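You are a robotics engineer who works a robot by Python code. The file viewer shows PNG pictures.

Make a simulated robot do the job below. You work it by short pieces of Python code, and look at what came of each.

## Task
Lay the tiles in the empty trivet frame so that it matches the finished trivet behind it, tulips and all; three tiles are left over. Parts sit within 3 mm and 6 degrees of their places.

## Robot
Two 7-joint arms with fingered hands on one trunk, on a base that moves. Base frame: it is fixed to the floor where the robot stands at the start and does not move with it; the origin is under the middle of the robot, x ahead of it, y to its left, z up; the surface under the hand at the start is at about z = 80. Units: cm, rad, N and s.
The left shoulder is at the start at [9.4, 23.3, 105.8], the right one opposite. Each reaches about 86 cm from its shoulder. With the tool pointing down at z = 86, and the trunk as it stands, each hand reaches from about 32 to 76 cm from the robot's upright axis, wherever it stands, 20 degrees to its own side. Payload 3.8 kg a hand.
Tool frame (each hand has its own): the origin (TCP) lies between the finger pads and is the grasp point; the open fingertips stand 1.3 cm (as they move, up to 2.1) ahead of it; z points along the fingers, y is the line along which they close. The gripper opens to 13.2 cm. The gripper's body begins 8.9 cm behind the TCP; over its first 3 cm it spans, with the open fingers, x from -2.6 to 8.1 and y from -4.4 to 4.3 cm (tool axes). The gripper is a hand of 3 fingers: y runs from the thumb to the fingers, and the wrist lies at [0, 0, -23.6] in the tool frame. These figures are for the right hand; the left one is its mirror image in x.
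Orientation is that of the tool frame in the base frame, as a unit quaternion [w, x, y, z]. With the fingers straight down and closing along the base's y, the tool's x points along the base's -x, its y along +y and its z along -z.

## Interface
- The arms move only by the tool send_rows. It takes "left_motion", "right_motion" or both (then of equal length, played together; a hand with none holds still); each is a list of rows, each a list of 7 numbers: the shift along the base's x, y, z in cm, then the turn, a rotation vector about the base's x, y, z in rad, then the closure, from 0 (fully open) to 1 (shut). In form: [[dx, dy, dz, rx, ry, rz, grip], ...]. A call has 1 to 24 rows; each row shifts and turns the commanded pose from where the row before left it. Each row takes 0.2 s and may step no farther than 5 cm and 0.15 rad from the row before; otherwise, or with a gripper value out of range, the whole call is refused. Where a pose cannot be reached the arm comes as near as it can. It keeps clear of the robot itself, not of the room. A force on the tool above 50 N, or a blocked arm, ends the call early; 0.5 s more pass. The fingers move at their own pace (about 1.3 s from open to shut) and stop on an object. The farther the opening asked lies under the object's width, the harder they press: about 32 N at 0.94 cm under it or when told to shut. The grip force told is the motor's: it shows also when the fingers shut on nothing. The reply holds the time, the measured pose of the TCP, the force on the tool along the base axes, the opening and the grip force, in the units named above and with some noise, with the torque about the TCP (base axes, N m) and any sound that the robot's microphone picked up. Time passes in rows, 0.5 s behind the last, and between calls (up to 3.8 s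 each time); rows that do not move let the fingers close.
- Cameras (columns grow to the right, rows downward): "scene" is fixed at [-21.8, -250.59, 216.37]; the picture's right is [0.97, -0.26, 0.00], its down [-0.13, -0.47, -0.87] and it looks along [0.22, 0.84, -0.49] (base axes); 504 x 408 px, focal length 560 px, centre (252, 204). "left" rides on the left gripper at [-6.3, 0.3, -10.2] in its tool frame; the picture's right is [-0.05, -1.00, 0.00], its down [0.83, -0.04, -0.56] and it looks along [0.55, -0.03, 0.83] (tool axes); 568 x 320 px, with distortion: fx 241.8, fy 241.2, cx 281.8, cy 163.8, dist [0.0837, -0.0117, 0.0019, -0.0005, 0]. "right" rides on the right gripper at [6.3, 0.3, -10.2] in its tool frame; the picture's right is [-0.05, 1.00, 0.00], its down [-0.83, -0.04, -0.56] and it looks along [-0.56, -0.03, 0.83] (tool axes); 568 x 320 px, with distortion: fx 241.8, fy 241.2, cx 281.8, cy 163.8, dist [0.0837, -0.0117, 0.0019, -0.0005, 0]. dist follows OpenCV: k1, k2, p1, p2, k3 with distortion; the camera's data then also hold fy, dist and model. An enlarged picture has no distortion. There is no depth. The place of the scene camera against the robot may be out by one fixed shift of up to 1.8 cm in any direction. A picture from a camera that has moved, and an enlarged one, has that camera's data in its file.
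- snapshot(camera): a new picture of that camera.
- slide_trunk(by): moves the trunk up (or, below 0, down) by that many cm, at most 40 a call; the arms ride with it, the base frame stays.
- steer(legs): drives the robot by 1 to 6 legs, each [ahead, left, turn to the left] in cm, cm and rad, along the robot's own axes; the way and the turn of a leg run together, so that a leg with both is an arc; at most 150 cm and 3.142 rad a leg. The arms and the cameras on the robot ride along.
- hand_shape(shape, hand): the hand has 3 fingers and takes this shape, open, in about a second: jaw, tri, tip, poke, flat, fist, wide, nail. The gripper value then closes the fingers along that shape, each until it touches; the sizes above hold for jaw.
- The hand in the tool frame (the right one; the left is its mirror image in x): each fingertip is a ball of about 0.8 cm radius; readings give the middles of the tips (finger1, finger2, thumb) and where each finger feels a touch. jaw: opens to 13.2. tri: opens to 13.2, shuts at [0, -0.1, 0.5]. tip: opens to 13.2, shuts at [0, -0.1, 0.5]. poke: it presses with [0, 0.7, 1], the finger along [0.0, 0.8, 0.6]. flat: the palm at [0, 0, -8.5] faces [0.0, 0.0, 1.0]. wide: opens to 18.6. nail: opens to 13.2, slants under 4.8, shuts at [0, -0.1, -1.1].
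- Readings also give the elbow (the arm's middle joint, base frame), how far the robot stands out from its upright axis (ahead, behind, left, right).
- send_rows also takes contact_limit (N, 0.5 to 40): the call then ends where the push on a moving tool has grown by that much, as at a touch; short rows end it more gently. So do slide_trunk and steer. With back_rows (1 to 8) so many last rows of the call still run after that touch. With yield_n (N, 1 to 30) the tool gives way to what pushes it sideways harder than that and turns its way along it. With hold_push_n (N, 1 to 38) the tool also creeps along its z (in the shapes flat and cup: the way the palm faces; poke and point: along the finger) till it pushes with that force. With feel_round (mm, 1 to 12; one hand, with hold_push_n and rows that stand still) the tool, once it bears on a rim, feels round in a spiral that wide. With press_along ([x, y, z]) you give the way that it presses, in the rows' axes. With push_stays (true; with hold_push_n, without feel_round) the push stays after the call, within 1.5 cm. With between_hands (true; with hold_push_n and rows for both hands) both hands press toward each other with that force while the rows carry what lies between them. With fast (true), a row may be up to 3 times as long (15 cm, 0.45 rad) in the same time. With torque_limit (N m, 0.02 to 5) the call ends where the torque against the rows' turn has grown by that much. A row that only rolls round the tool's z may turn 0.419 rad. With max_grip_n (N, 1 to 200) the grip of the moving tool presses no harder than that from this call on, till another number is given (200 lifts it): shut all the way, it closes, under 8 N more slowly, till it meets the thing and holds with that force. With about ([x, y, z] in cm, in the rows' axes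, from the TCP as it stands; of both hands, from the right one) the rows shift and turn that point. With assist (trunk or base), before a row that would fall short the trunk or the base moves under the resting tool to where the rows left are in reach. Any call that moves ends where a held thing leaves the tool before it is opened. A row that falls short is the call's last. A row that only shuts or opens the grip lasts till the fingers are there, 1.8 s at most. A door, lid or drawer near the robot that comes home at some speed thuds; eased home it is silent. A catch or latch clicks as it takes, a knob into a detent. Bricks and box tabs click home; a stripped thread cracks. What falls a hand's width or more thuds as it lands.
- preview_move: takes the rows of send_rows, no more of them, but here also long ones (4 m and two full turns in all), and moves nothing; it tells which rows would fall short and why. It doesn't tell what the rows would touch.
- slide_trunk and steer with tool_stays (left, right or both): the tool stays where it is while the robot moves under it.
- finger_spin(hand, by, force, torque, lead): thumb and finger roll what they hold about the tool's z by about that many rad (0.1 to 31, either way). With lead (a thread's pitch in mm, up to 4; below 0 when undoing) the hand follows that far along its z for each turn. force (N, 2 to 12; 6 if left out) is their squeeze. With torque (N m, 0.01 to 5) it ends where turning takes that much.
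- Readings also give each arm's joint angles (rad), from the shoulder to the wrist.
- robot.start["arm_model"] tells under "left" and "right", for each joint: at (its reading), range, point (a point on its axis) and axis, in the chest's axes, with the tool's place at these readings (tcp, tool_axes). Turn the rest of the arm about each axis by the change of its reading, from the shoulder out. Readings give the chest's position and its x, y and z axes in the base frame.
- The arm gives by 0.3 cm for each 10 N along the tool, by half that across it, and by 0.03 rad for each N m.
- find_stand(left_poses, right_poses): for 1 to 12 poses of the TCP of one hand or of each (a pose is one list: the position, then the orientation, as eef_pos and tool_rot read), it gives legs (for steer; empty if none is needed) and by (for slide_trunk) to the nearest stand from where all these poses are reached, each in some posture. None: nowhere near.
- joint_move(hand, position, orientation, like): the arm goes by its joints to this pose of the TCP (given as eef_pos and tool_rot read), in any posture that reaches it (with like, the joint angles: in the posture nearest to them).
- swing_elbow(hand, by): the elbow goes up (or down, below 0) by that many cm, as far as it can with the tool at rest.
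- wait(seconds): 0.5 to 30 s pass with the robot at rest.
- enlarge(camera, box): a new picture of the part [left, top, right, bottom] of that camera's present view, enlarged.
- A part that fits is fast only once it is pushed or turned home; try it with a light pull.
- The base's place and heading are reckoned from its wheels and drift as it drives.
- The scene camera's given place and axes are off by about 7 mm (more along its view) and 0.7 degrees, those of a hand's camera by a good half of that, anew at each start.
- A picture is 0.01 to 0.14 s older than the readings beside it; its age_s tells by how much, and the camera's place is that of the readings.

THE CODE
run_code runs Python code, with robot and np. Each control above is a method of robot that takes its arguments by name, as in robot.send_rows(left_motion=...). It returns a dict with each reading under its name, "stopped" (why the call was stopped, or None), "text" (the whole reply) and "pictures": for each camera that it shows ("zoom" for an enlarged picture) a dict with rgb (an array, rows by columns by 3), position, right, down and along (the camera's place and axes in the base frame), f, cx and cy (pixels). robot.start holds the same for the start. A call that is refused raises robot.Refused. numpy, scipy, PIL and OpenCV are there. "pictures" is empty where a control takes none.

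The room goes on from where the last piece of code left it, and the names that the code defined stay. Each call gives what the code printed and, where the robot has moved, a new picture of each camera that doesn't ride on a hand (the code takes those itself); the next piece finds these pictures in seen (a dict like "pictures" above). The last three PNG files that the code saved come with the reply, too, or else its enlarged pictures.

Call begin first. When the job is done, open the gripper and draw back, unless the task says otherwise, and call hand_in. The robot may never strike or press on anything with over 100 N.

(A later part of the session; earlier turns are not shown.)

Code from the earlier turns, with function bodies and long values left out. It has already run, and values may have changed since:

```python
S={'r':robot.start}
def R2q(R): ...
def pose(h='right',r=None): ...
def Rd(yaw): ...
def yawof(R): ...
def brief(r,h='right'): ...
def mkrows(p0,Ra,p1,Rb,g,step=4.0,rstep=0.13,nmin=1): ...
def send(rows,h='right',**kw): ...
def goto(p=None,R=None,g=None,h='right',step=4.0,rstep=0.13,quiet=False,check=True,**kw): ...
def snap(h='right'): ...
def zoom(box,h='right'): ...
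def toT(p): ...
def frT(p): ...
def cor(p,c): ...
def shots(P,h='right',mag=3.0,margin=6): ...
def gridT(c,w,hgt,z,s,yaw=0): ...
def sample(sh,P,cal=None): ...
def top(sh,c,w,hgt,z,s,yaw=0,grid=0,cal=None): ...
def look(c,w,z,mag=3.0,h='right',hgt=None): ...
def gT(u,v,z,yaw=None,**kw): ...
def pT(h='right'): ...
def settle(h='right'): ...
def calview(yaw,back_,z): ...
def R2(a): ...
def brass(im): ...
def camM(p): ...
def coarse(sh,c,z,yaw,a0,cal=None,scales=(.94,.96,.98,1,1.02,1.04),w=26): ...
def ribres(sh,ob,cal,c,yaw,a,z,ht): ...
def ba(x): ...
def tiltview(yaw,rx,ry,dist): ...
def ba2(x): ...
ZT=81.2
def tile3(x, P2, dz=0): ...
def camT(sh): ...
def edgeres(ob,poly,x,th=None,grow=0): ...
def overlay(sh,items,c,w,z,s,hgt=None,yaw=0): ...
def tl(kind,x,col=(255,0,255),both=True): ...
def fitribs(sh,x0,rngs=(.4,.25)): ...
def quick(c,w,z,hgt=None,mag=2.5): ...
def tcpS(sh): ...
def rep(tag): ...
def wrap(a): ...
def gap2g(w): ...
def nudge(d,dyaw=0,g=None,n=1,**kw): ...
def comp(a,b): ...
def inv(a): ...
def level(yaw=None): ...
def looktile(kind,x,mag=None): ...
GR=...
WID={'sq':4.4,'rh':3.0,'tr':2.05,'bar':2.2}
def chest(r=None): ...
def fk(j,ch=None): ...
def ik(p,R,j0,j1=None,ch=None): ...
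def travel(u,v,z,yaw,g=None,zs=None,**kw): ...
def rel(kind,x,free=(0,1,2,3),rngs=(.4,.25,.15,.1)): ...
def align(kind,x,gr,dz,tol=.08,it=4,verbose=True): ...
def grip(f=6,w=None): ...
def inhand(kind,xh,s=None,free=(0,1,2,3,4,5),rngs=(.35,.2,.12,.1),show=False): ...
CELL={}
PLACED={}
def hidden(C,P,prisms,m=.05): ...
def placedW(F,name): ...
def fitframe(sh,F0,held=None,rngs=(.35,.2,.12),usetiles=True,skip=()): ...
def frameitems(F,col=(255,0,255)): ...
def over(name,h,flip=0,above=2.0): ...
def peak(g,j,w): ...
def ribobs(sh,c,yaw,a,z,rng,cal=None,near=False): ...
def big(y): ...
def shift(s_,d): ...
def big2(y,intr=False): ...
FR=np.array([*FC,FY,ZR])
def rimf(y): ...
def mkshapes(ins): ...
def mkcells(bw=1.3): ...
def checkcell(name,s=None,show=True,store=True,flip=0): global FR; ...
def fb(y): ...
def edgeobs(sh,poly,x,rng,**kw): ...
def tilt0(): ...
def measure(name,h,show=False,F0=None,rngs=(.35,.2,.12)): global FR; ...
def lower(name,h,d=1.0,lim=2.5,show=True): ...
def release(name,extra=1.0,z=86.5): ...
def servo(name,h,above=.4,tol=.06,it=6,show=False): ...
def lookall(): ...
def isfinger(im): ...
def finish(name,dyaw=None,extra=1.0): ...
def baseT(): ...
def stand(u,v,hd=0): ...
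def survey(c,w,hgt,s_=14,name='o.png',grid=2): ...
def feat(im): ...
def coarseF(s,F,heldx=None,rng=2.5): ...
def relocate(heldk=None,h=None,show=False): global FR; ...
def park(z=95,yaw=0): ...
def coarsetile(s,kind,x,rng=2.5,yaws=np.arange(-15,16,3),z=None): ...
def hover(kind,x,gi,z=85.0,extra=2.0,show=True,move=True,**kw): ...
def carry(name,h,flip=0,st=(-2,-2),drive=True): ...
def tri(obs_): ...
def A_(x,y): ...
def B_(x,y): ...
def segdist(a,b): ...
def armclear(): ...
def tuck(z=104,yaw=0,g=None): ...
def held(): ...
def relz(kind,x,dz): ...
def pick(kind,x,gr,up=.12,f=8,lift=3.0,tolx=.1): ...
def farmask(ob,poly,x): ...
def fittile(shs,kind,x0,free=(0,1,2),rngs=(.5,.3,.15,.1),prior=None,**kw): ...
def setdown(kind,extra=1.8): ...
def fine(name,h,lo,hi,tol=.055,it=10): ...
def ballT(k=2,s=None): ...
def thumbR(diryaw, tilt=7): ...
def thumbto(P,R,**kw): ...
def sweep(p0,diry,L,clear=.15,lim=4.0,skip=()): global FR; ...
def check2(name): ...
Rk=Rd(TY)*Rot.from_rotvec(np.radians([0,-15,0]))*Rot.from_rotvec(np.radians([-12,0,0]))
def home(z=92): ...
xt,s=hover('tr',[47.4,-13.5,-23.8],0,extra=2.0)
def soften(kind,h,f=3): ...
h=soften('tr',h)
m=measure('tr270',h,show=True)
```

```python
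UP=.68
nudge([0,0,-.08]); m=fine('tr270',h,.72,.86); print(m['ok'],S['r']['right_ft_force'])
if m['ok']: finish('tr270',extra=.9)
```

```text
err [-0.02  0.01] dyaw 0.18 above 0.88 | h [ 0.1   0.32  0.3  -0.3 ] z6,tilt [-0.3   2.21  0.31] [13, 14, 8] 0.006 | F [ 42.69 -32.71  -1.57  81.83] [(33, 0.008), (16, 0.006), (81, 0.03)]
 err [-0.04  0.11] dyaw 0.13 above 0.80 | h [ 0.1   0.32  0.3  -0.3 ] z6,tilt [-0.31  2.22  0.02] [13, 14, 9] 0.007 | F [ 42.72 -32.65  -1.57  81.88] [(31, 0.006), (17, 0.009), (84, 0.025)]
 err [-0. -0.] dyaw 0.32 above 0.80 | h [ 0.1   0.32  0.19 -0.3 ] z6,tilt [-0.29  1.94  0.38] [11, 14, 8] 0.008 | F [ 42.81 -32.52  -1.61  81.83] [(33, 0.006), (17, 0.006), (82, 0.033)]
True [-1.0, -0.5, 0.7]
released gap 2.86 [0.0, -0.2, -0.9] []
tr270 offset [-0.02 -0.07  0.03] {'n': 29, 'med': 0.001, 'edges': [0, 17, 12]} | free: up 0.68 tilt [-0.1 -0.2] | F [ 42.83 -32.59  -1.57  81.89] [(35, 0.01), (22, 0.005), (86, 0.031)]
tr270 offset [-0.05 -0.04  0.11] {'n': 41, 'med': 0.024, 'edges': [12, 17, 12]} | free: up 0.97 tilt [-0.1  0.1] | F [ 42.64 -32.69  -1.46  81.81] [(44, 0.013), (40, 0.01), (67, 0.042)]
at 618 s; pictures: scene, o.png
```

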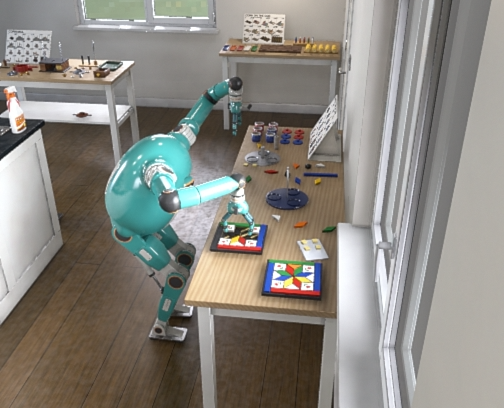

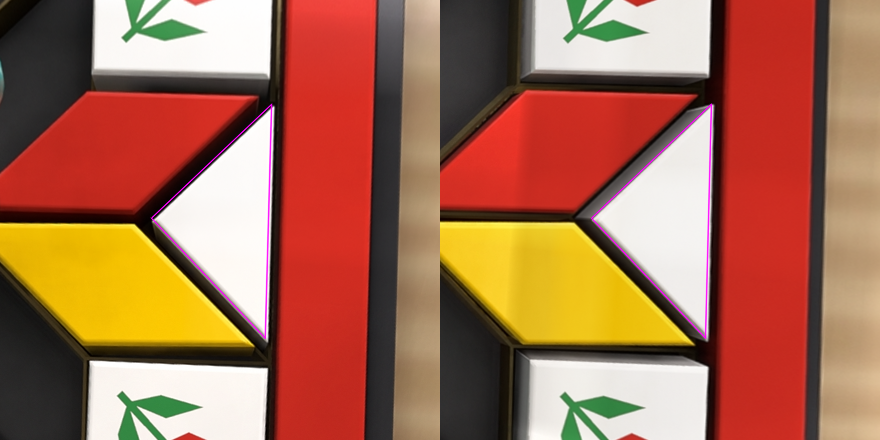

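```python
tuck(z=96,g=gap2g(10)); stand(-2,-12,30); stand(7,-12,30); print(pT())
gT(75,-20,93,0); settle(); armclear()
s=survey([81,-22],24,16,30,grid=1)
```

```text
stand [ -1.9 -11.9  29.6] 
stand [  6.4 -12.   30.1] 
(array([ 56.64530829, -27.10503364,  96.01      ]), np.float64(29.789001423816956))
t=628 right pos [ 62.77 -45.88  93.09] yaw -21.6 z [-0.008 -0.    -1.   ] F [-0.4, 0.2, -0.6] gap 9.83 gf 0.0  
elbow [ 56. -41. 108.] wrist [ 75. -20. 117.] post dist: forearm 35.0 hand 30.0 J [ 1.754  1.464 -0.876  1.426  1.634 -1.854 -0.637]
at 628 s; pictures: scene, o.png
```

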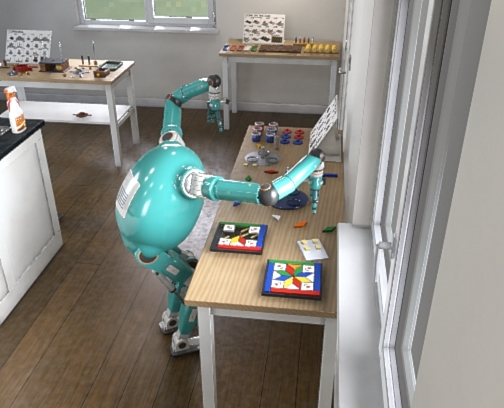

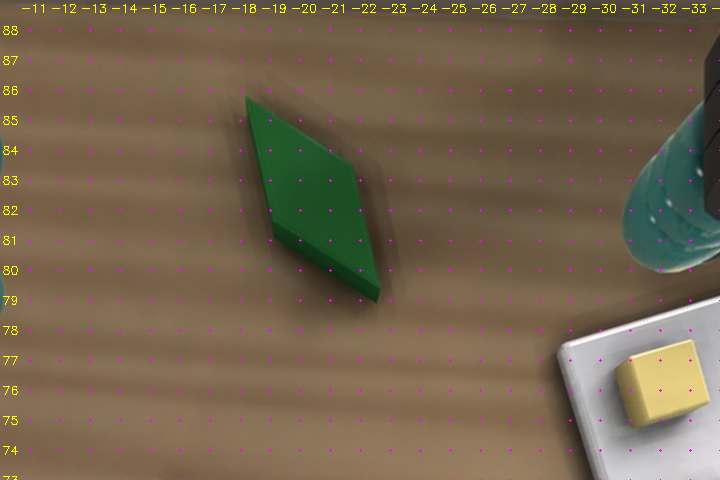

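```python
xg,info,_=fittile(s,'rh',[82.6,-20.45,34.5,ZT],rngs=(.3,.15,.1)); print(xg,info)
r=send([[0,0,0,0,0,0,gap2g(7)]]*4); TIP=np.array(r['right_fingertips'])
n_=R2(xg[2]+22.5-90)@[1,0]; B=np.array([*(xg[:2]+n_*2.7),81.1]); print(n_,B)
thumbto(B+[-3,0,8],Rk); thumbto(B+[0,0,2.3],Rk,contact_limit=4); settle(); brief(S['r'])
s=lookall(); x_,info,_=fittile(s,'rh',xg,rngs=(.3,.15,.1)); Bn=ballT(2,s); print(x_,info,Bn)
d=np.array([*(x_[:2]+n_*2.7),81.1])-Bn; r=nudge(d,n=10,contact_limit=3); brief(r); print(r.get('right_touch'))
r=nudge([*(-n_*4.3),0],n=18,contact_limit=6); brief(r); print(r.get('right_touch'))
nudge([*(n_*.2),3],n=3); gT(76,-18,89,0,g=gap2g(10)); settle()
s=survey([79,-19],20,14,25,grid=1)
```

```text
[ 82.60459994 -20.42553342  35.20487831  81.2       ] {'n': 48, 'med': 0.016, 'edges': [12, 11, 12, 11]}
[ 0.84530733 -0.53428038] [ 84.88692972 -21.86809045  81.1       ]
t=635 right pos [ 72.35 -47.14  84.45] yaw -18.3 z [ 0.308  0.1   -0.946] F [0.3, 1.0, 0.2] gap 6.94 gf 0.1  
[ 82.62101822 -20.32391573  35.19284092  81.2       ] {'n': 48, 'med': 0.008, 'edges': [12, 12, 12, 12]} [ 84.76133383 -21.8998792   83.18429822]
t=638 right pos [ 72.67 -46.74  82.41] yaw -18.3 z [ 0.31   0.1   -0.945] F [0.2, 0.1, 1.9] gap 6.97 gf 0.1  
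[None, None, [0.5, -4.91, 1.32]]
t=642 right pos [ 70.21 -43.27  82.38] yaw -18.2 z [ 0.312  0.102 -0.945] F [0.9, -0.9, 3.1] gap 7.04 gf 0.0  
[None, None, [0.63, -4.95, 1.25]]
t=644 right pos [ 64.11 -44.39  89.09] yaw -21.0 z [-0.004  0.001 -1.   ] F [-0.1, 0.7, 0.1] gap 9.88 gf 0.1
at 644 s; pictures: scene, o.png
```

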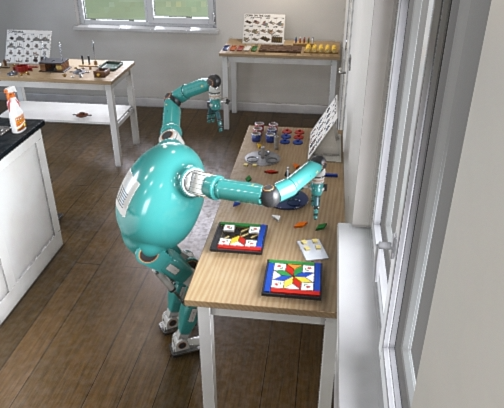

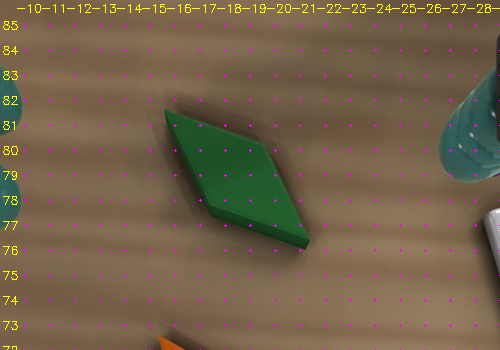

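```python
nudge([0,0,0],g=gap2g(4.6),n=3)
xt,s=hover('rh',[79,-18.45,48],1,extra=1.6,show=False); tilt0()
h=pick('rh',xt,1,f=6,up=.08,tolx=.08)
```

```text
coarse [ 79.13 -18.52  48.    81.2 ] 0.97 tile [ 79.16 -18.48  48.25  81.2 ] {'n': 48, 'med': 0.009, 'edges': [12, 12, 12, 12]} tcp [ 79.43 -18.3   85.17] 25.4 tilt [ 0.001 -0.005 -1.   ] J [1.651, 1.309, -0.923, 1.232, 1.518, -1.7, -1.189]
touch True [ 79.71 -18.27  81.44] [1.1, -0.2, 0.2] [None, [-1.2, 3.1, 1.4], None]
za 0.25 zb 0.26 wanted [-0.54  0.   22.5 ] h0 [-0.55 -0.02 22.66 -0.21  0.    0.  ] {'n': 48, 'med': 0.005, 'edges': [12, 12, 11, 12]}
grip 2.77 6.1 [[1.17, 2.04, 0.47], [-1.14, 2.05, 0.47], [0.0, -2.31, 0.42]] [[1.1, 1.38, 0.5], [-1.18, 1.44, 0.51], [0.0, -1.62, 0.46]] [0.4, 0.2, 0.6]
lifted gap 2.71 [[1.13, 1.39, 0.56], [-1.12, 1.38, 0.54], [-0.05, -1.53, 0.46]]
h [-0.55 -0.11 22.75 -0.21  0.    0.  ] {'n': 50, 'med': 0.009, 'edges': [9, 19, 10, 12]} h6 [-0.49 -0.11 22.86 -0.3  -0.8  -0.39] 0.004
at 657 s; pictures: scene, o.png
```

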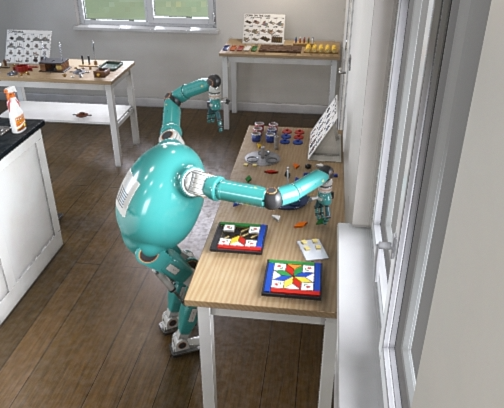

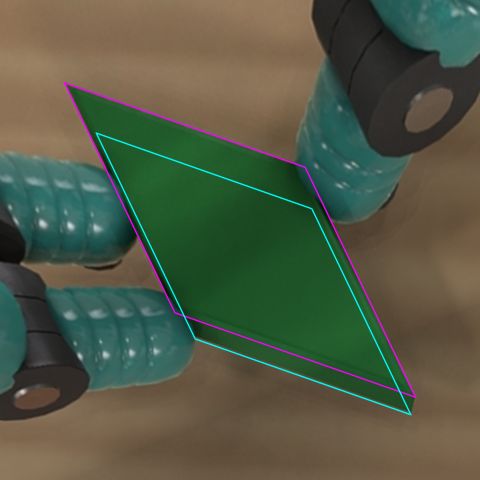

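```python
h[3]=-.27
home(); held()
carry('rh67',h); h=soften('rh',h,3.5); m=fine('rh67',h,.35,.55); print(m['ok'],S['r']['right_ft_force'],S['r'].get('right_touch'))
if m['ok']: finish('rh67',extra=.9)
```

```text
stand [ -1.9 -11.7  29.8] 
stand [ -2.  -12.3   0.2] 
stand [-2.1 -2.   0.8] 
relocate [ 42.84 -32.56  -1.52  81.83] 0.37 -> [ 42.72 -32.51  -1.42  81.83] [(36, 0.005), (21, 0.006), (83, 0.023)]
soft 3.9 2.59 h [-0.47 -0.1  22.46 -0.27  0.    0.  ] {'n': 38, 'med': 0.007, 'edges': [6, 12, 9, 9]} h6 [-0.47 -0.1  22.52 -0.26  0.28 -0.25]
 err [-0.08 -0.11] dyaw 0.84 above 1.99 | h [-0.46 -0.09 22.49 -0.27] z6,tilt [-0.27  0.31 -0.42] [7, 12, 9, 10] 0.006 | F [ 42.71 -32.38  -1.3   81.87] [(34, 0.004), (16, 0.004), (66, 0.016)]
 err [ 0.12 -0.14] dyaw -0.05 above 0.58 | h [-0.4  -0.1  22.48 -0.27] z6,tilt [-0.16  0.05 -0.65] [8, 7, 9, 12] 0.016 | F [ 42.76 -32.53  -1.39  81.99] [(24, 0.008), (14, 0.002), (65, 0.023)]
 err [0.02 0.05] dyaw -0.03 above 0.43 | h [-0.4  -0.1  22.46 -0.27] z6,tilt [-0.16 -0.56 -0.35] [7, 10, 9, 12] 0.006 | F [ 42.7  -32.43  -1.41  81.91] [(25, 0.013), (0, 0), (65, 0.021)]
True [-0.1, -0.5, 0.5] [[1.14, 1.39, 0.59], [-1.18, 1.4, 0.46], [-0.04, -1.66, 0.43]]
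released gap 3.78 [0.6, 0.1, -0.4] []
rh67 offset [ 0.31 -0.11 -0.35] {'n': 34, 'med': 0.014, 'edges': [12, 0, 6, 11]} | free: up 1.23 tilt [  0.1 -10.1] | F [ 42.65 -32.32  -1.41  81.99] [(35, 0.009), (21, 0.004), (82, 0.02)]
rh67 offset [-0.3  -0.19 -7.09] {'n': 32, 'med': 0.028, 'edges': [1, 3, 12, 4]} | free: up 1.15 tilt [ 4.3 -8.4] | F [ 42.55 -32.5   -1.38  81.84] [(51, 0.011), (33, 0.007), (120, 0.032)]
at 681 s; pictures: scene, o.png
```

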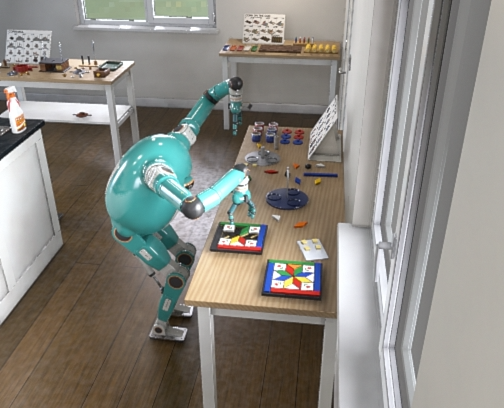

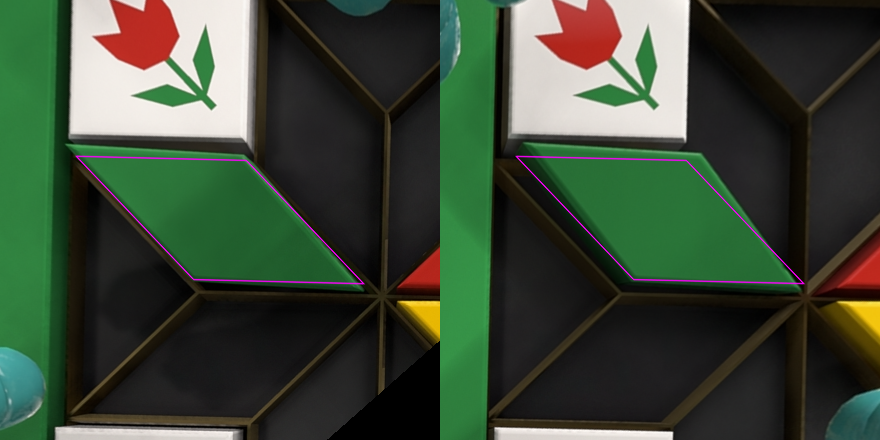

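```python
r=send([[0,0,0,0,0,0,gap2g(5)]]*4); TIP=np.array(r['right_fingertips']); UP=.68
sweep((4.8,4.9),180,1.4,clear=.25,skip=('rh67',)); check2('rh67')
```

```text
thumb off [-0.   -0.1  -1.37] [0.2, -0.4, 0.4]
  thumb off [-0.    0.05 -0.32] [0.2, 0.1, 0.2]
  thumb off [-0.14  0.05 -0.03] [0.6, 0.4, 0.1]
push stopped False [-0.1, 0.6, 0.1] None
thumb at [3.62 4.8 ] 0.31
rh67 offset [ 0.03 -0.02 -0.34] {'n': 47, 'med': 0.009, 'edges': [12, 12, 11, 11]} | free: up 0.87 tilt [-2.5 -2.9] | F [ 42.76 -32.48  -1.32  81.81] [(50, 0.006), (22, 0.014), (84, 0.029)]
rh67 offset [-0.01 -0.02  0.3 ] {'n': 48, 'med': 0.018, 'edges': [12, 11, 12, 12]} | free: up 0.87 tilt [-0.1  0.2] | F [ 42.76 -32.54  -1.32  81.83] [(43, 0.01), (15, 0.005), (120, 0.029)]
at 702 s; pictures: scene, o.png
```

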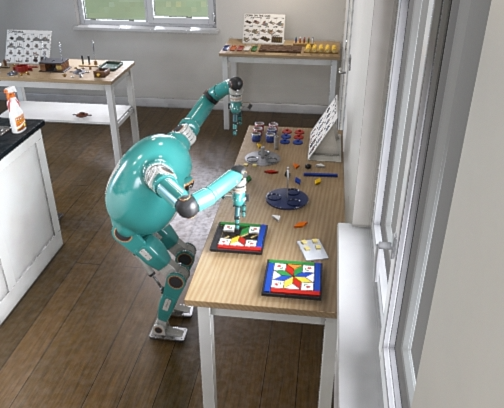

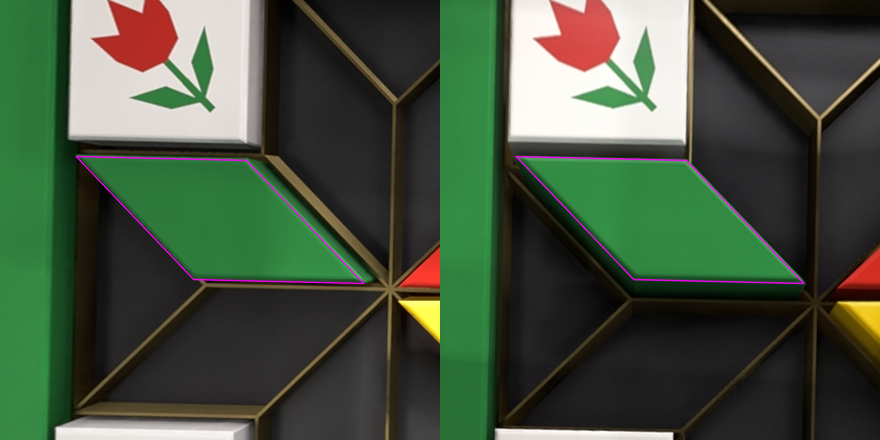

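```python
_measure=measure; BIAS=np.zeros(2)
def measure(name,h,**kw):
    m=_measure(name,h,**kw); m['e']=m['e']+R2(m['y'])@BIAS; return m
park(z=92); stand(-3,23)
xt,s=hover('rh',[37.1,0.6,66],0,extra=1.6); tilt0()
h=pick('rh',xt,0,f=6,up=.08,tolx=.08)
```

```text
stand [-2.9 22.8  0.1] 
coarse [37.23  0.53 66.   81.2 ] 0.93 tile [37.21  0.45 64.91 81.2 ] {'n': 48, 'med': 0.004, 'edges': [12, 12, 12, 12]} tcp [37.11  0.16 84.83] 88.5 tilt [ 0.001  0.001 -1.   ] J [1.489, 1.391, -0.752, 2.278, 1.656, -1.71, -1.869]
touch True [37.15 -0.01 81.41] [1.3, -0.2, 1.5] [None, [-1.16, 2.95, 1.35], None]
za 0.26 zb 0.35 wanted [  0.44  -0.   -22.5 ] h0 [  0.4   -0.06 -22.31  -0.3    0.     0.  ] {'n': 48, 'med': 0.004, 'edges': [12, 12, 12, 12]}
grip 2.73 5.8 [[1.18, 2.14, 0.5], [-1.25, 2.11, 0.52], [0.03, -2.18, 0.39]] [[1.24, 1.46, 0.54], [-1.13, 1.49, 0.61], [-0.01, -1.54, 0.31]] [0.5, 0.1, 0.5]
lifted gap 2.63 [[1.24, 1.61, 0.52], [-1.07, 1.52, 0.62], [-0.02, -1.48, 0.38]]
h [  0.37   0.04 -23.07  -0.3    0.     0.  ] {'n': 54, 'med': 0.013, 'edges': [12, 7, 15, 10]} h6 [  0.49   0.04 -23.09  -0.38  -2.13   1.56] 0.002
at 717 s; pictures: scene, o2.png, o.png
```

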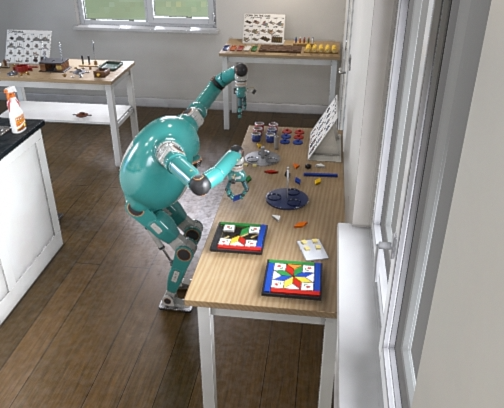

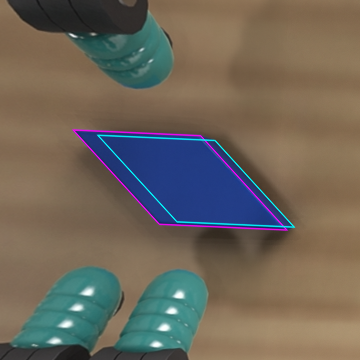

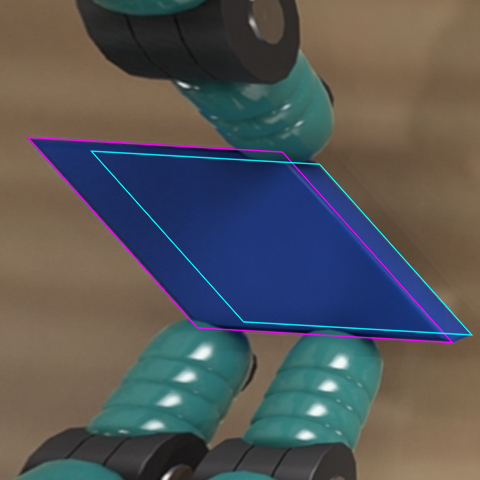

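```python
h[3]=-.35; h[0]=.44; BIAS[:]=0
carry('rh22',h); h=soften('rh',h,3.5); m=fine('rh22',h,.65,.85); print(m['ok'],S['r']['right_ft_force'],S['r'].get('right_touch'))
if m['ok']: finish('rh22',extra=.9)
```

```text
stand [-2.2 -1.3 -0.5] 
relocate [ 42.85 -32.39  -1.42  81.84] 0.31 -> [ 42.75 -32.38  -1.33  81.86] [(29, 0.008), (32, 0.005), (96, 0.027)]
soft 4.0 2.67 h [  0.41   0.   -23.17  -0.35   0.     0.  ] {'n': 48, 'med': 0.008, 'edges': [9, 7, 22, 10]} h6 [  0.4   -0.   -23.17  -0.35   0.89  -0.43]
 err [-0.13 -0.01] dyaw 0.41 above 2.11 | h [  0.4    0.   -23.17  -0.35] z6,tilt [-0.36  1.07 -0.56] [9, 7, 23, 10] 0.011 | F [ 42.74 -32.51  -1.31  81.88] [(27, 0.003), (3, 0.015), (72, 0.019)]
 err [-0.04 -0.15] dyaw -0.12 above 0.84 | h [  0.41   0.01 -23.12  -0.35] z6,tilt [-0.36  0.62 -0.51] [12, 8, 23, 10] 0.007 | F [ 42.85 -32.47  -1.26  81.99] [(24, 0.003), (0, 0), (69, 0.02)]
 err [-0.07 -0.05] dyaw -0.14 above 0.90 | h [  0.41   0.01 -23.09  -0.35] z6,tilt [-0.36  0.44 -0.61] [11, 8, 23, 10] 0.007 | F [ 42.81 -32.54  -1.24  81.81] [(20, 0.004), (0, 0), (69, 0.015)]
 err [-0.    0.09] dyaw -0.26 above 0.71 | h [  0.41   0.01 -23.    -0.35] z6,tilt [-0.34  0.32 -0.38] [12, 4, 14, 10] 0.006 | F [ 42.78 -32.53  -1.27  81.84] [(22, 0.003), (0, 0), (68, 0.01)]
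 err [ 0.01 -0.02] dyaw -0.18 above 0.69 | h [  0.41   0.01 -23.11  -0.35] z6,tilt [-0.35  0.41 -0.64] [12, 8, 19, 10] 0.008 | F [ 42.76 -32.52  -1.27  81.95] [(21, 0.002), (0, 0), (69, 0.017)]
True [-0.2, 0.4, 0.1] [[1.21, 1.53, 0.62], [-1.08, 1.54, 0.59], [0.04, -1.51, 0.35]]
released gap 3.89 [-0.6, 0.6, 0.2] []
rh22 offset [-0.12 -0.02 -0.75] {'n': 36, 'med': 0.01, 'edges': [12, 11, 0, 12]} | free: up 0.87 tilt [-0.7 -0.9] | F [ 42.78 -32.5   -1.35  81.9 ] [(18, 0.008), (8, 0.012), (94, 0.019)]
rh22 offset [-0.12 -0.01 -0.37] {'n': 48, 'med': 0.017, 'edges': [12, 12, 12, 12]} | free: up 0.85 tilt [ 0.1 -0. ] | F [ 42.8  -32.55  -1.31  81.84] [(40, 0.006), (22, 0.006), (105, 0.032)]
at 737 s; pictures: scene, o.png
```

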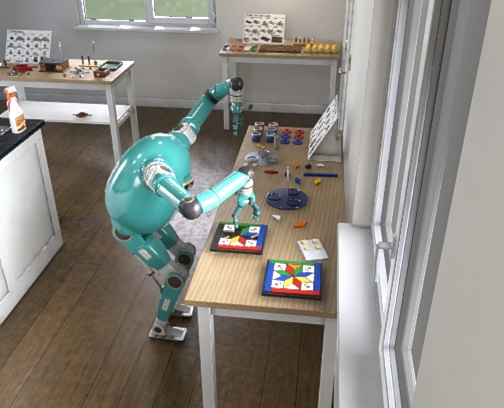

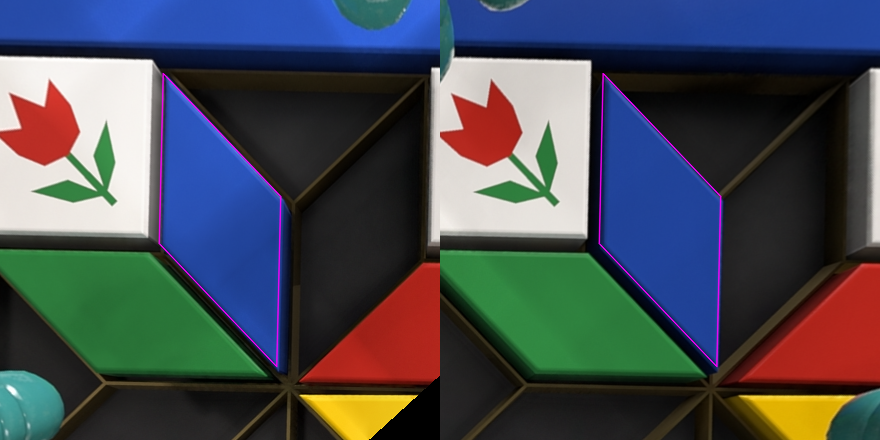

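```python
PLACED['rh22']=('rh',comp(CELL['rh22'][1],[-.12,-.01,-.5])); PLACED['tr270']=('tr',comp(CELL['tr270'][1],[-.04,-.05,0])); PLACED['rh292']=('rh',comp(CELL['rh292'][1],[-.08,-.03,0]))
def farleft(v=50,u=7):
    tuck(z=96,g=gap2g(11)); stand(-2,v,0); stand(-2,v,35); stand(u,v,35)
farleft(); gT(64,36,98,0); settle(); armclear()
s=survey([74,38],36,32,24,grid=2); sC=s
```

```text
stand [-2.5 48.7 -0.1] 
stand [-2.3 50.1 34.3] 
stand [ 7.  50.  34.5] 
t=751 right pos [72.87 10.22 97.9 ] yaw -21.4 z [-0.003  0.005 -1.   ] F [0.8, -0.1, -0.7] gap 11.04 gf 0.0  
elbow [ 47.  12. 116.] wrist [ 64.  36. 122.] post dist: forearm 23.4 hand 29.6 J [ 1.573  2.047 -0.787  1.936  2.011 -1.712 -0.534]
at 752 s; pictures: scene, o.png
```

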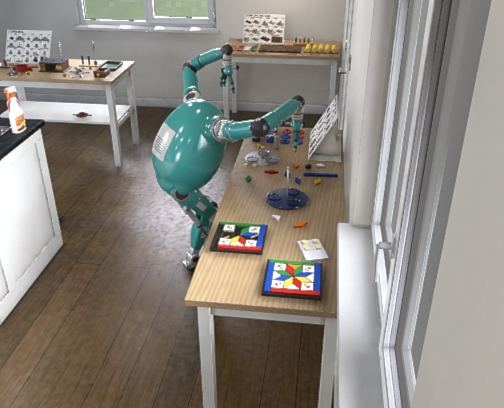

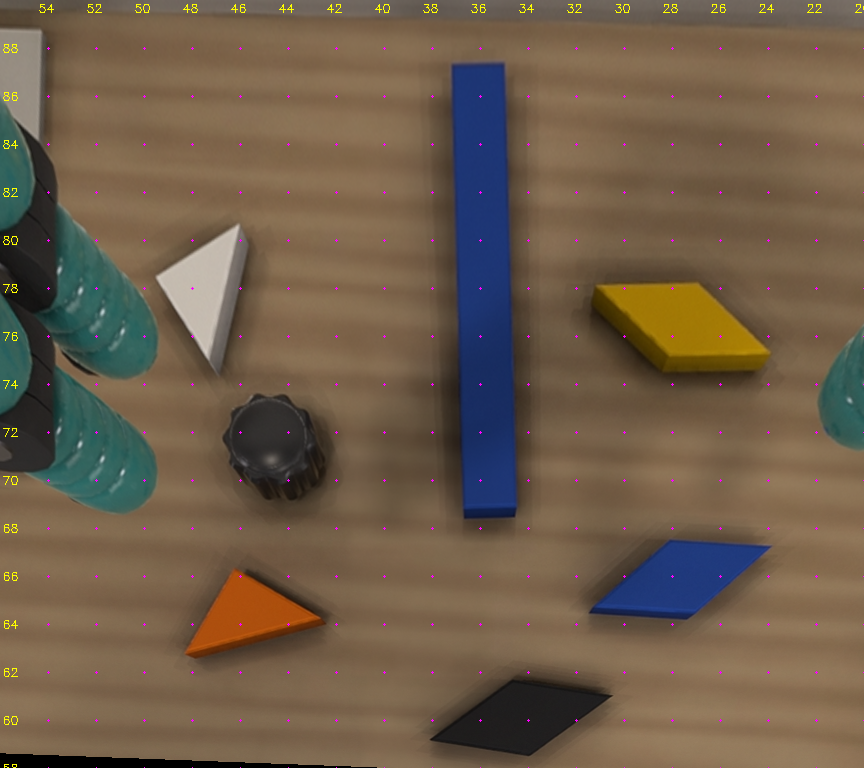

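```python
xt,s=hover('rh',[76.8,27.6,68.7],0,extra=1.6); tilt0(); armclear()
h=pick('rh',xt,0,f=6,up=.08,tolx=.08)
```

```text
coarse [76.83 27.43 68.7  81.2 ] 0.97 tile [76.81 27.42 68.53 81.2 ] {'n': 48, 'med': 0.006, 'edges': [12, 12, 12, 12]} tcp [76.81 27.03 85.13] 90.9 tilt [-0.001 -0.004 -1.   ] J [1.368, 1.918, -1.049, 1.478, 1.883, -1.41, -2.594]
elbow [ 50.  14. 113.] wrist [ 77.  27. 109.] post dist: forearm 17.3 hand 25.4 J [ 1.368  1.918 -1.049  1.478  1.883 -1.41  -2.594]
touch True [76.66 27.14 81.4 ] [0.7, 0.2, 0.4] [None, [-1.37, 3.02, 1.43], None]
za 0.21 zb 0.27 wanted [  0.44  -0.   -22.5 ] h0 [  0.41  -0.09 -22.5   -0.26   0.     0.  ] {'n': 48, 'med': 0.006, 'edges': [12, 11, 12, 12]}
grip 2.75 5.8 [[1.15, 2.11, 0.52], [-1.13, 2.23, 0.46], [-0.03, -2.22, 0.43]] [[1.19, 1.57, 0.48], [-1.13, 1.75, 0.79], [0.04, -1.5, 0.37]] [-0.5, -0.3, 0.9]
lifted gap 2.7 [[1.19, 1.59, 0.5], [-1.13, 1.56, 0.59], [-0.01, -1.46, 0.41]]
h [  0.42   0.11 -23.56  -0.26   0.     0.  ] {'n': 59, 'med': 0.007, 'edges': [12, 9, 24, 11]} h6 [  0.46   0.11 -23.5   -0.29  -0.99   0.59] 0.005
at 764 s; pictures: scene, o2.png, o.png
```

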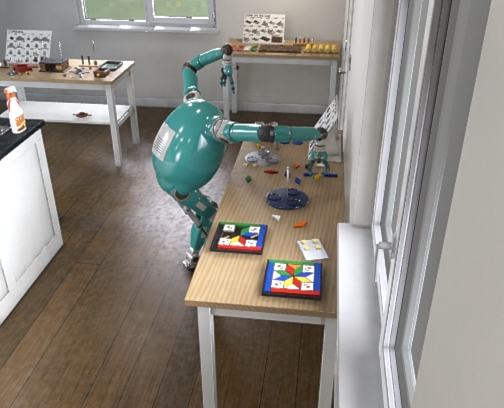

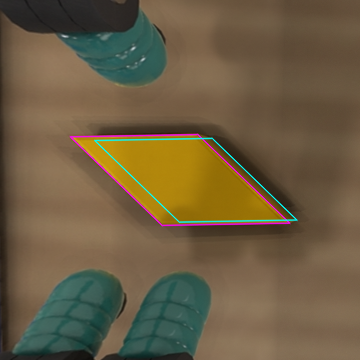

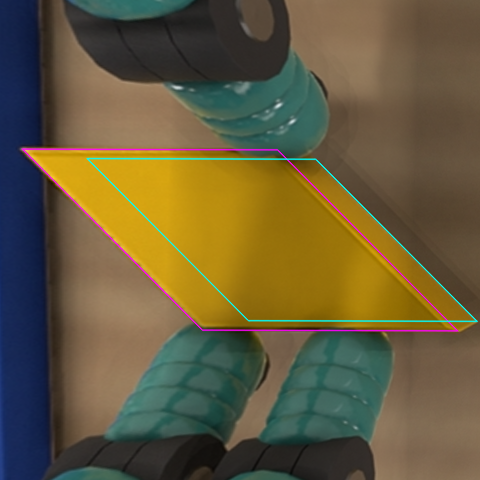

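```python
h[3]=-.29; BIAS[:]=[.03,0]
home(); held()
carry('rh337',h,flip=180); h=soften('rh',h,3.5); m=fine('rh337',h,.65,.85); print(m['ok'],S['r']['right_ft_force'],S['r'].get('right_touch'))
if m['ok']: finish('rh337',extra=.9)
```

```text
stand [-1.7 50.4 34.5] 
stand [-1.8 50.3  0.2] 
stand [-1.5 -3.1  1.2] 
relocate [ 42.12 -32.74  -1.33  81.86] 0.34 -> [ 42.14 -32.78  -1.55  81.94] [(18, 0.015), (55, 0.008), (100, 0.032)]
soft 3.5 2.69 h [  0.41   0.08 -23.83  -0.29   0.     0.  ] {'n': 59, 'med': 0.008, 'edges': [12, 9, 24, 10]} h6 [  0.42   0.08 -23.81  -0.31   0.95  -0.3 ]
 err [ 0.03 -0.03] dyaw 0.51 above 1.97 | h [  0.41   0.08 -23.87  -0.29] z6,tilt [-0.3   0.78 -0.28] [12, 10, 24, 10] 0.007 | F [ 42.12 -32.83  -1.32  81.95] [(28, 0.015), (30, 0.008), (98, 0.027)]
 err [0.05 0.07] dyaw -0.17 above 0.97 | h [  0.43   0.08 -23.65  -0.29] z6,tilt [-0.29  0.46 -0.91] [12, 8, 24, 10] 0.008 | F [ 42.16 -32.78  -1.29  81.86] [(30, 0.02), (28, 0.009), (96, 0.022)]
 err [-0.07 -0.02] dyaw -0.20 above 0.76 | h [  0.43   0.08 -23.63  -0.29] z6,tilt [-0.28  0.51 -0.86] [12, 9, 24, 10] 0.008 | F [ 42.06 -32.84  -1.34  81.99] [(27, 0.022), (26, 0.008), (95, 0.024)]
 err [-0.06 -0.03] dyaw -0.22 above 0.76 | h [  0.43   0.09 -23.62  -0.29] z6,tilt [-0.28  0.53 -0.83] [12, 8, 24, 10] 0.008 | F [ 42.06 -32.84  -1.34  81.98] [(28, 0.023), (26, 0.01), (98, 0.023)]
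 err [ 0.04 -0.03] dyaw -0.24 above 0.77 | h [  0.43   0.08 -23.63  -0.29] z6,tilt [-0.29  0.43 -0.89] [12, 8, 24, 10] 0.009 | F [ 42.15 -32.84  -1.37  82.  ] [(24, 0.019), (27, 0.009), (97, 0.024)]
True [0.7, 0.1, 0.2] [[1.23, 1.58, 0.53], [-1.17, 1.53, 0.46], [-0.04, -1.55, 0.46]]
released gap 3.77 [0.5, 0.7, 0.2] []
rh337 offset [ 0.09 -0.06  0.11] {'n': 36, 'med': 0.016, 'edges': [0, 9, 12, 12]} | free: up 0.68 tilt [4.7 1.1] | F [ 42.09 -32.82  -1.43  81.98] [(28, 0.018), (54, 0.008), (141, 0.025)]
rh337 offset [ 0.38 -0.13  1.44] {'n': 35, 'med': 0.017, 'edges': [1, 11, 12, 4]} | free: up 0.50 tilt [  5.8 -12.1] | F [ 42.04 -32.85  -1.37  81.84] [(32, 0.008), (33, 0.015), (120, 0.034)]
at 798 s; pictures: scene, o.png
```

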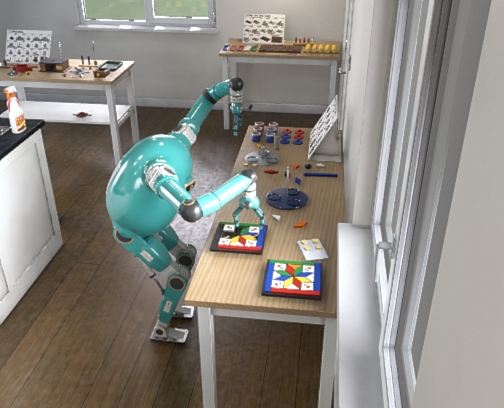

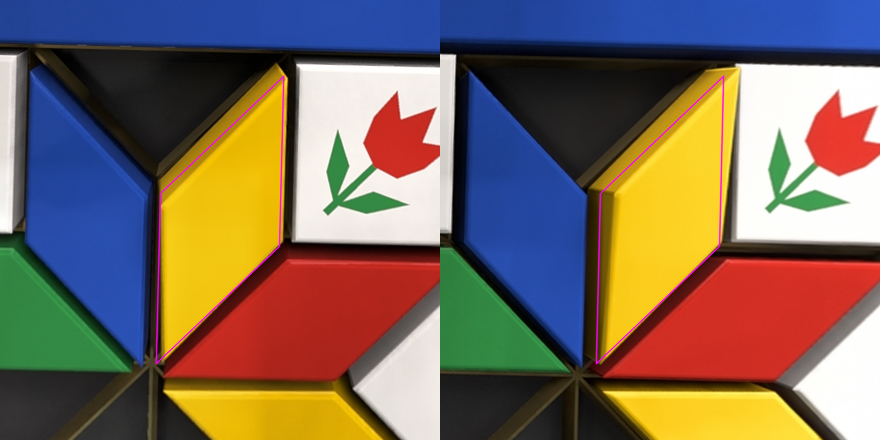

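```python
def sweep(p0,diry,L,clear=.25,lim=4.0,skip=(),hand=None):
    hand=diry if hand is None else hand
    R=thumbR(hand+FR[2]); w=comp(FR,[*p0,0])[:2]; zt=FR[3]+UP+.83+clear
    global TIP
    r=send([[0,0,0,0,0,0,gap2g(5)]]*5); TIP=np.array(r['right_fingertips'])
    p,y=pT(); tgt=toT(frT([*w,87])-R.apply(TIP[2])); travel(tgt[0],tgt[1],87,hand+FR[2]-90,g=gap2g(5)); thumbto([*w,zt+1.5],R); settle()
    for k in range(4):
        s=lookall(); F,fi=fitframe(s,FR,skip=skip); B=ballT(2,s); d=np.array([*(comp(F,[*p0,0])[:2]-B[:2]),F[3]+UP+.83+clear-B[2]]); print('  thumb off',d.round(2),S['r']['right_ft_force'])
        if np.abs(d[:2]).max()<.15 and abs(d[2])<.08: break
        if k==0: d[2]+=.3
        r=nudge(d,n=max(1,int(abs(d[2])/.3)),contact_limit=3)
    d=R2(diry+FR[2])@[L,0]; r=nudge([*d,0],n=int(L/.1),contact_limit=lim); print('push stopped',bool(r['stopped']),r['right_ft_force'],r.get('right_touch'))
    nudge([*(-d/L*.2),1.5],n=3); nudge([0,0,2.5]); level(); settle()
sweep((6.95,-.25),225,1.5,skip=('rh337',),hand=190); check2('rh337')
```

```text
thumb off [ 0.13  0.05 -1.52] [0.6, -1.0, 0.9]
  thumb off [-0.03  0.17 -0.33] [0.3, -1.1, 0.1]
  thumb off [ 0.13 -0.15 -0.1 ] [-0.8, -0.5, -0.2]
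  thumb off [-0.    0.06  0.03] [0.2, 1.0, 1.0]
push stopped False [0.4, 0.3, -0.5] [None, None, [0.51, -3.78, 1.41]]
rh337 offset [ 0.08 -0.08 -0.1 ] {'n': 36, 'med': 0.006, 'edges': [12, 12, 0, 12]} | free: up 0.99 tilt [-0.8 -0.6] | F [ 42.26 -32.74  -1.47  81.76] [(14, 0.009), (30, 0.009), (161, 0.043)]
rh337 offset [ 0.05 -0.08 -0.13] {'n': 48, 'med': 0.013, 'edges': [12, 12, 12, 12]} | free: up 0.84 tilt [ 0.4 -0.2] | F [ 42.21 -32.81  -1.51  81.99] [(18, 0.005), (22, 0.006), (125, 0.021)]
at 822 s; pictures: scene, o.png
```

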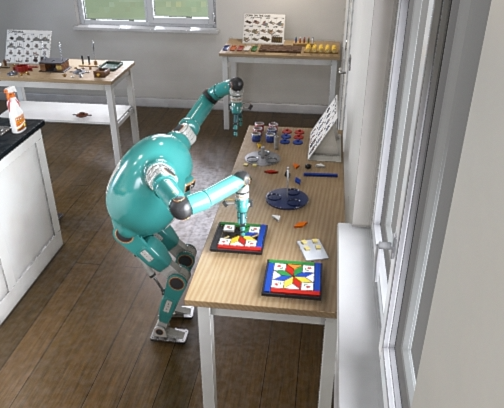

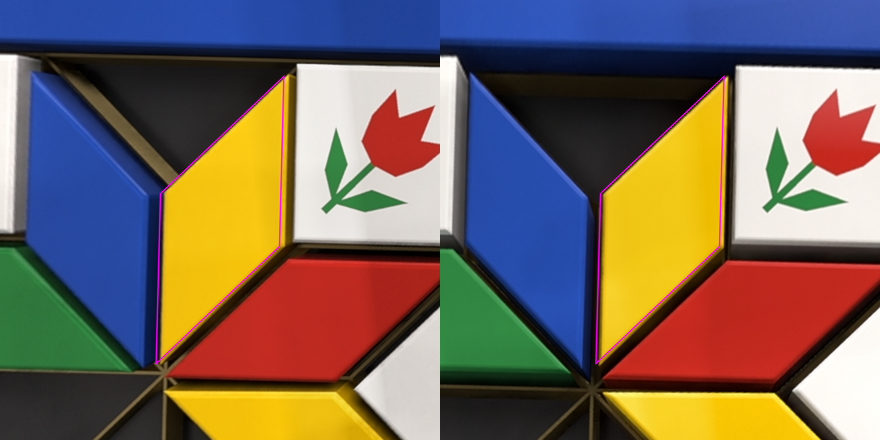

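```python
PLACED['rh337']=('rh',comp(CELL['rh337'][1],[.06,-.08,0]))
travel(54,-13,90,0,g=gap2g(9)); settle(); s=lookall(); x0,v=coarsetile(s,'tr',np.array([57,-12.5,-56.]),rng=3,yaws=np.arange(-30,31,3)); print(x0,v)
xt,s=hover('tr',x0,0,extra=2.0); tilt0(); armclear()
h=pick('tr',xt,0,f=6,up=.1)
```

```text
[ 57.52168257 -12.57831743 -50.          81.2       ] 0.9470237148956603
coarse [ 57.44 -12.46 -50.    81.2 ] 0.93 tile [ 57.48 -12.47 -50.92  81.2 ] {'n': 41, 'med': 0.002, 'edges': [12, 17, 12]} tcp [ 57.19 -12.7   85.  ] -49.9 tilt [ 0.002  0.002 -1.   ] J [1.871, 0.815, -1.075, 1.398, 1.489, -1.717, 0.304]
elbow [ 39. -36. 105.] wrist [ 57. -13. 109.] post dist: forearm 22.1 hand 19.7 J [ 1.871  0.815 -1.075  1.398  1.489 -1.717  0.304]
touch True [ 57.54 -12.48  81.42] [0.3, 0.9, 1.1] None
za 0.24 zb 0.34 wanted [0.   0.15 0.  ] h0 [-0.07  0.2  -0.04 -0.3   0.    0.  ] {'n': 41, 'med': 0.003, 'edges': [12, 17, 12]}
grip 1.86 6.2 [[1.17, 1.64, 0.55], [-1.18, 1.6, 0.5], [0.04, -1.73, 0.48]] [[0.65, 1.13, 0.57], [-0.7, 1.14, 0.49], [0.07, -1.15, 0.39]] [-0.1, 1.2, -0.4]
lifted gap 1.73 [[0.72, 1.15, 0.43], [-0.71, 1.21, 0.5], [-0.03, -1.15, 0.35]]
h [-0.03  0.13 -0.02 -0.3   0.    0.  ] {'n': 33, 'med': 0.007, 'edges': [11, 12, 8]} h6 [ 0.    0.13 -0.07 -0.32  0.06  0.53] 0.003
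at 836 s; pictures: scene, o2.png, o.png
```

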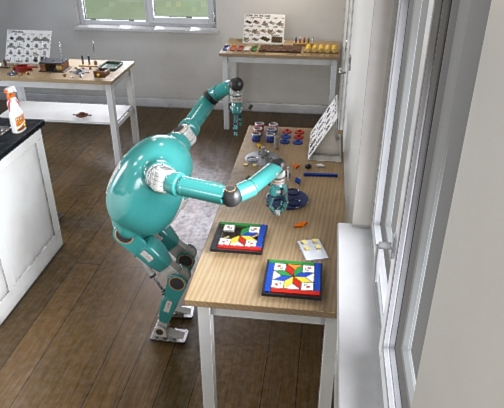

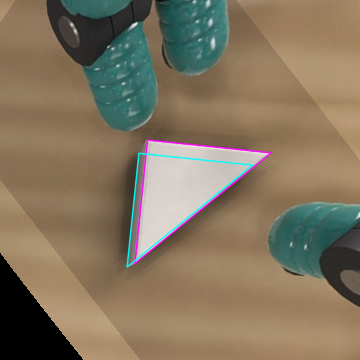

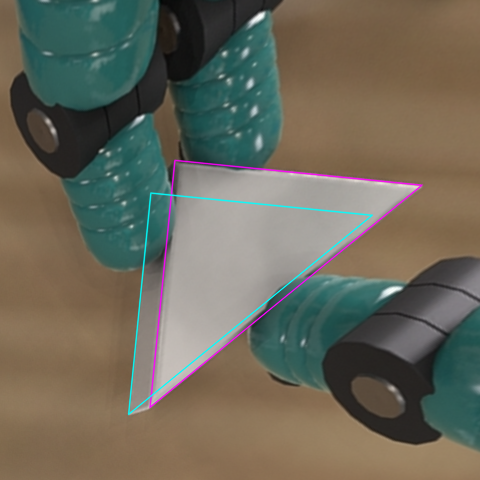

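```python
BIAS[:]=[.02,.03]
carry('tr0',h,drive=False); h=soften('tr',h); m=fine('tr0',h,.72,.88); print(m['ok'],S['r']['right_ft_force'])
if m['ok']: finish('tr0',extra=.9)
```

```text
relocate [ 42.26 -32.91  -1.55  81.89] 0.35 -> [ 42.2  -32.98  -1.57  81.86] [(25, 0.008), (29, 0.013), (100, 0.029)]
soft 3.2 1.73 h [-0.05  0.11 -0.08 -0.3   0.    0.  ] {'n': 34, 'med': 0.01, 'edges': [11, 13, 6]} h6 [-0.02  0.12 -0.31 -0.27  0.92  2.35]
 err [0.02 0.33] dyaw -0.07 above 1.93 | h [-0.05  0.12 -0.1  -0.3 ] z6,tilt [-0.27  0.52  2.44] [9, 14, 7] 0.004 | F [ 42.15 -32.9   -1.39  81.87] [(23, 0.015), (22, 0.03), (89, 0.034)]
 err [ 0.08 -0.1 ] dyaw -0.16 above 0.97 | h [-0.06  0.12 -0.1  -0.3 ] z6,tilt [-0.29 -0.41 -0.07] [14, 10, 6] 0.004 | F [ 42.09 -32.85  -1.53  81.93] [(19, 0.01), (21, 0.011), (92, 0.035)]
 err [-0.06 -0.11] dyaw -0.13 above 0.86 | h [-0.06  0.12 -0.12 -0.3 ] z6,tilt [-0.3  -0.14 -0.27] [14, 13, 7] 0.004 | F [ 42.11 -33.03  -1.61  81.86] [(18, 0.009), (20, 0.01), (95, 0.034)]
 err [0. 0.] dyaw -0.16 above 0.78 | h [-0.06  0.12 -0.11 -0.3 ] z6,tilt [-0.3  -0.2  -0.39] [14, 11, 6] 0.004 | F [ 42.19 -32.98  -1.57  81.8 ] [(17, 0.01), (20, 0.008), (93, 0.034)]
True [0.0, -0.3, 0.5]
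released gap 3.02 [-0.1, 0.6, 0.0] []
tr0 offset [ 0.01 -0.02  0.77] {'n': 27, 'med': 0.001, 'edges': [0, 16, 11]} | free: up 0.68 tilt [-0.  0.] | F [ 42.12 -32.79  -1.45  81.78] [(21, 0.019), (25, 0.041), (113, 0.032)]
tr0 offset [-0.02  0.04  0.67] {'n': 37, 'med': 0.011, 'edges': [12, 13, 12]} | free: up 0.98 tilt [-0.3  0. ] | F [ 42.21 -32.93  -1.39  81.9 ] [(7, 0.011), (27, 0.006), (114, 0.013)]
at 855 s; pictures: scene, o.png
```

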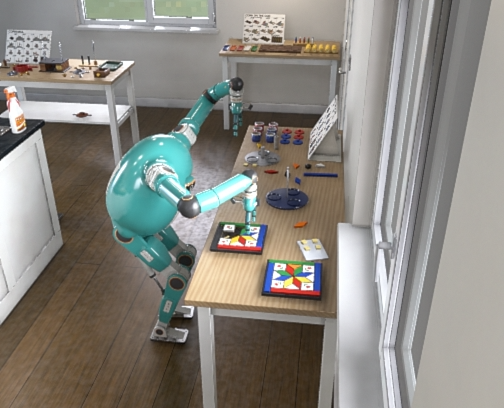

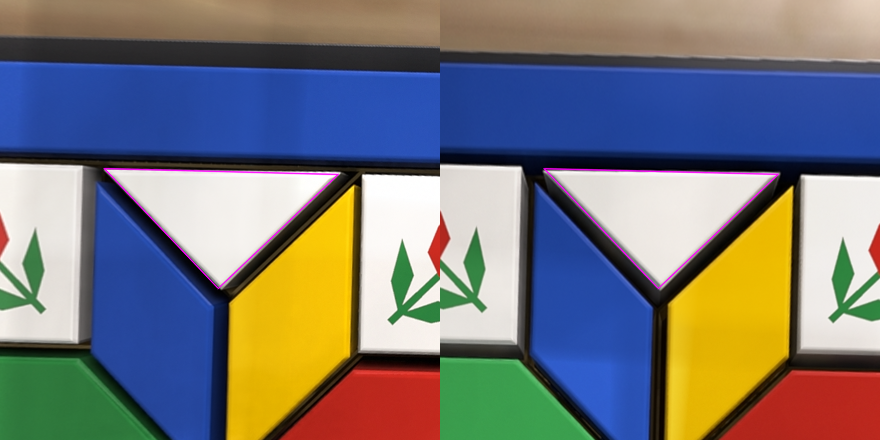

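```python
farleft()
xt,s=hover('bar',[78.1,35.85,1.3],0); tilt0(); armclear()
h=pick('bar',xt,0,up=.08)
```

```text
stand [-2.8 49.2  0.2] 
stand [-1.8 50.1 34.1] 
stand [ 6.9 49.5 34.9] 
coarse [77.9  34.85  1.3  81.2 ] 0.77 tile [77.86 34.8   1.16 81.2 ] {'n': 98, 'med': 0.018, 'edges': [1, 0, 46, 6]} tcp [78.08 35.56 85.23] 1.4 tilt [ 0.002  0.005 -1.   ] J [1.361, 1.712, -0.871, 1.447, 1.735, -1.531, -0.846]
elbow [ 54.  17. 109.] wrist [ 78.  36. 109.] post dist: forearm 16.9 hand 33.4 J [ 1.361  1.712 -0.871  1.447  1.735 -1.531 -0.846]
touch True [78.01 35.09 81.35] [-0.2, -0.2, 1.3] [None, None, [0.53, -3.32, 1.39]]
za -0.01 zb 0.09 wanted [0. 0. 0.] h0 [ 0.02 -0.02  0.23 -0.3   0.    0.  ] {'n': 100, 'med': 0.02, 'edges': [47, 0, 47, 6]}
grip 1.95 8.1 [[1.19, 1.66, 0.53], [-1.24, 1.68, 0.55], [-0.03, -1.78, 0.4]] [[1.05, 1.1, 0.5], [-1.15, 1.11, 0.43], [0.06, -1.11, 0.4]] [-0.5, -1.2, 0.3]
lifted gap 1.91 [[1.17, 1.06, 0.41], [-1.24, 1.03, 0.53], [0.02, -1.11, 0.34]]
h [ 0.17 -0.01  0.09 -0.3   0.    0.  ] {'n': 87, 'med': 0.019, 'edges': [39, 0, 42, 6]} h6 [-0.18  0.    0.1  -0.1  -0.29 -0.18] 0.001
at 879 s; pictures: scene, o2.png, o.png
```

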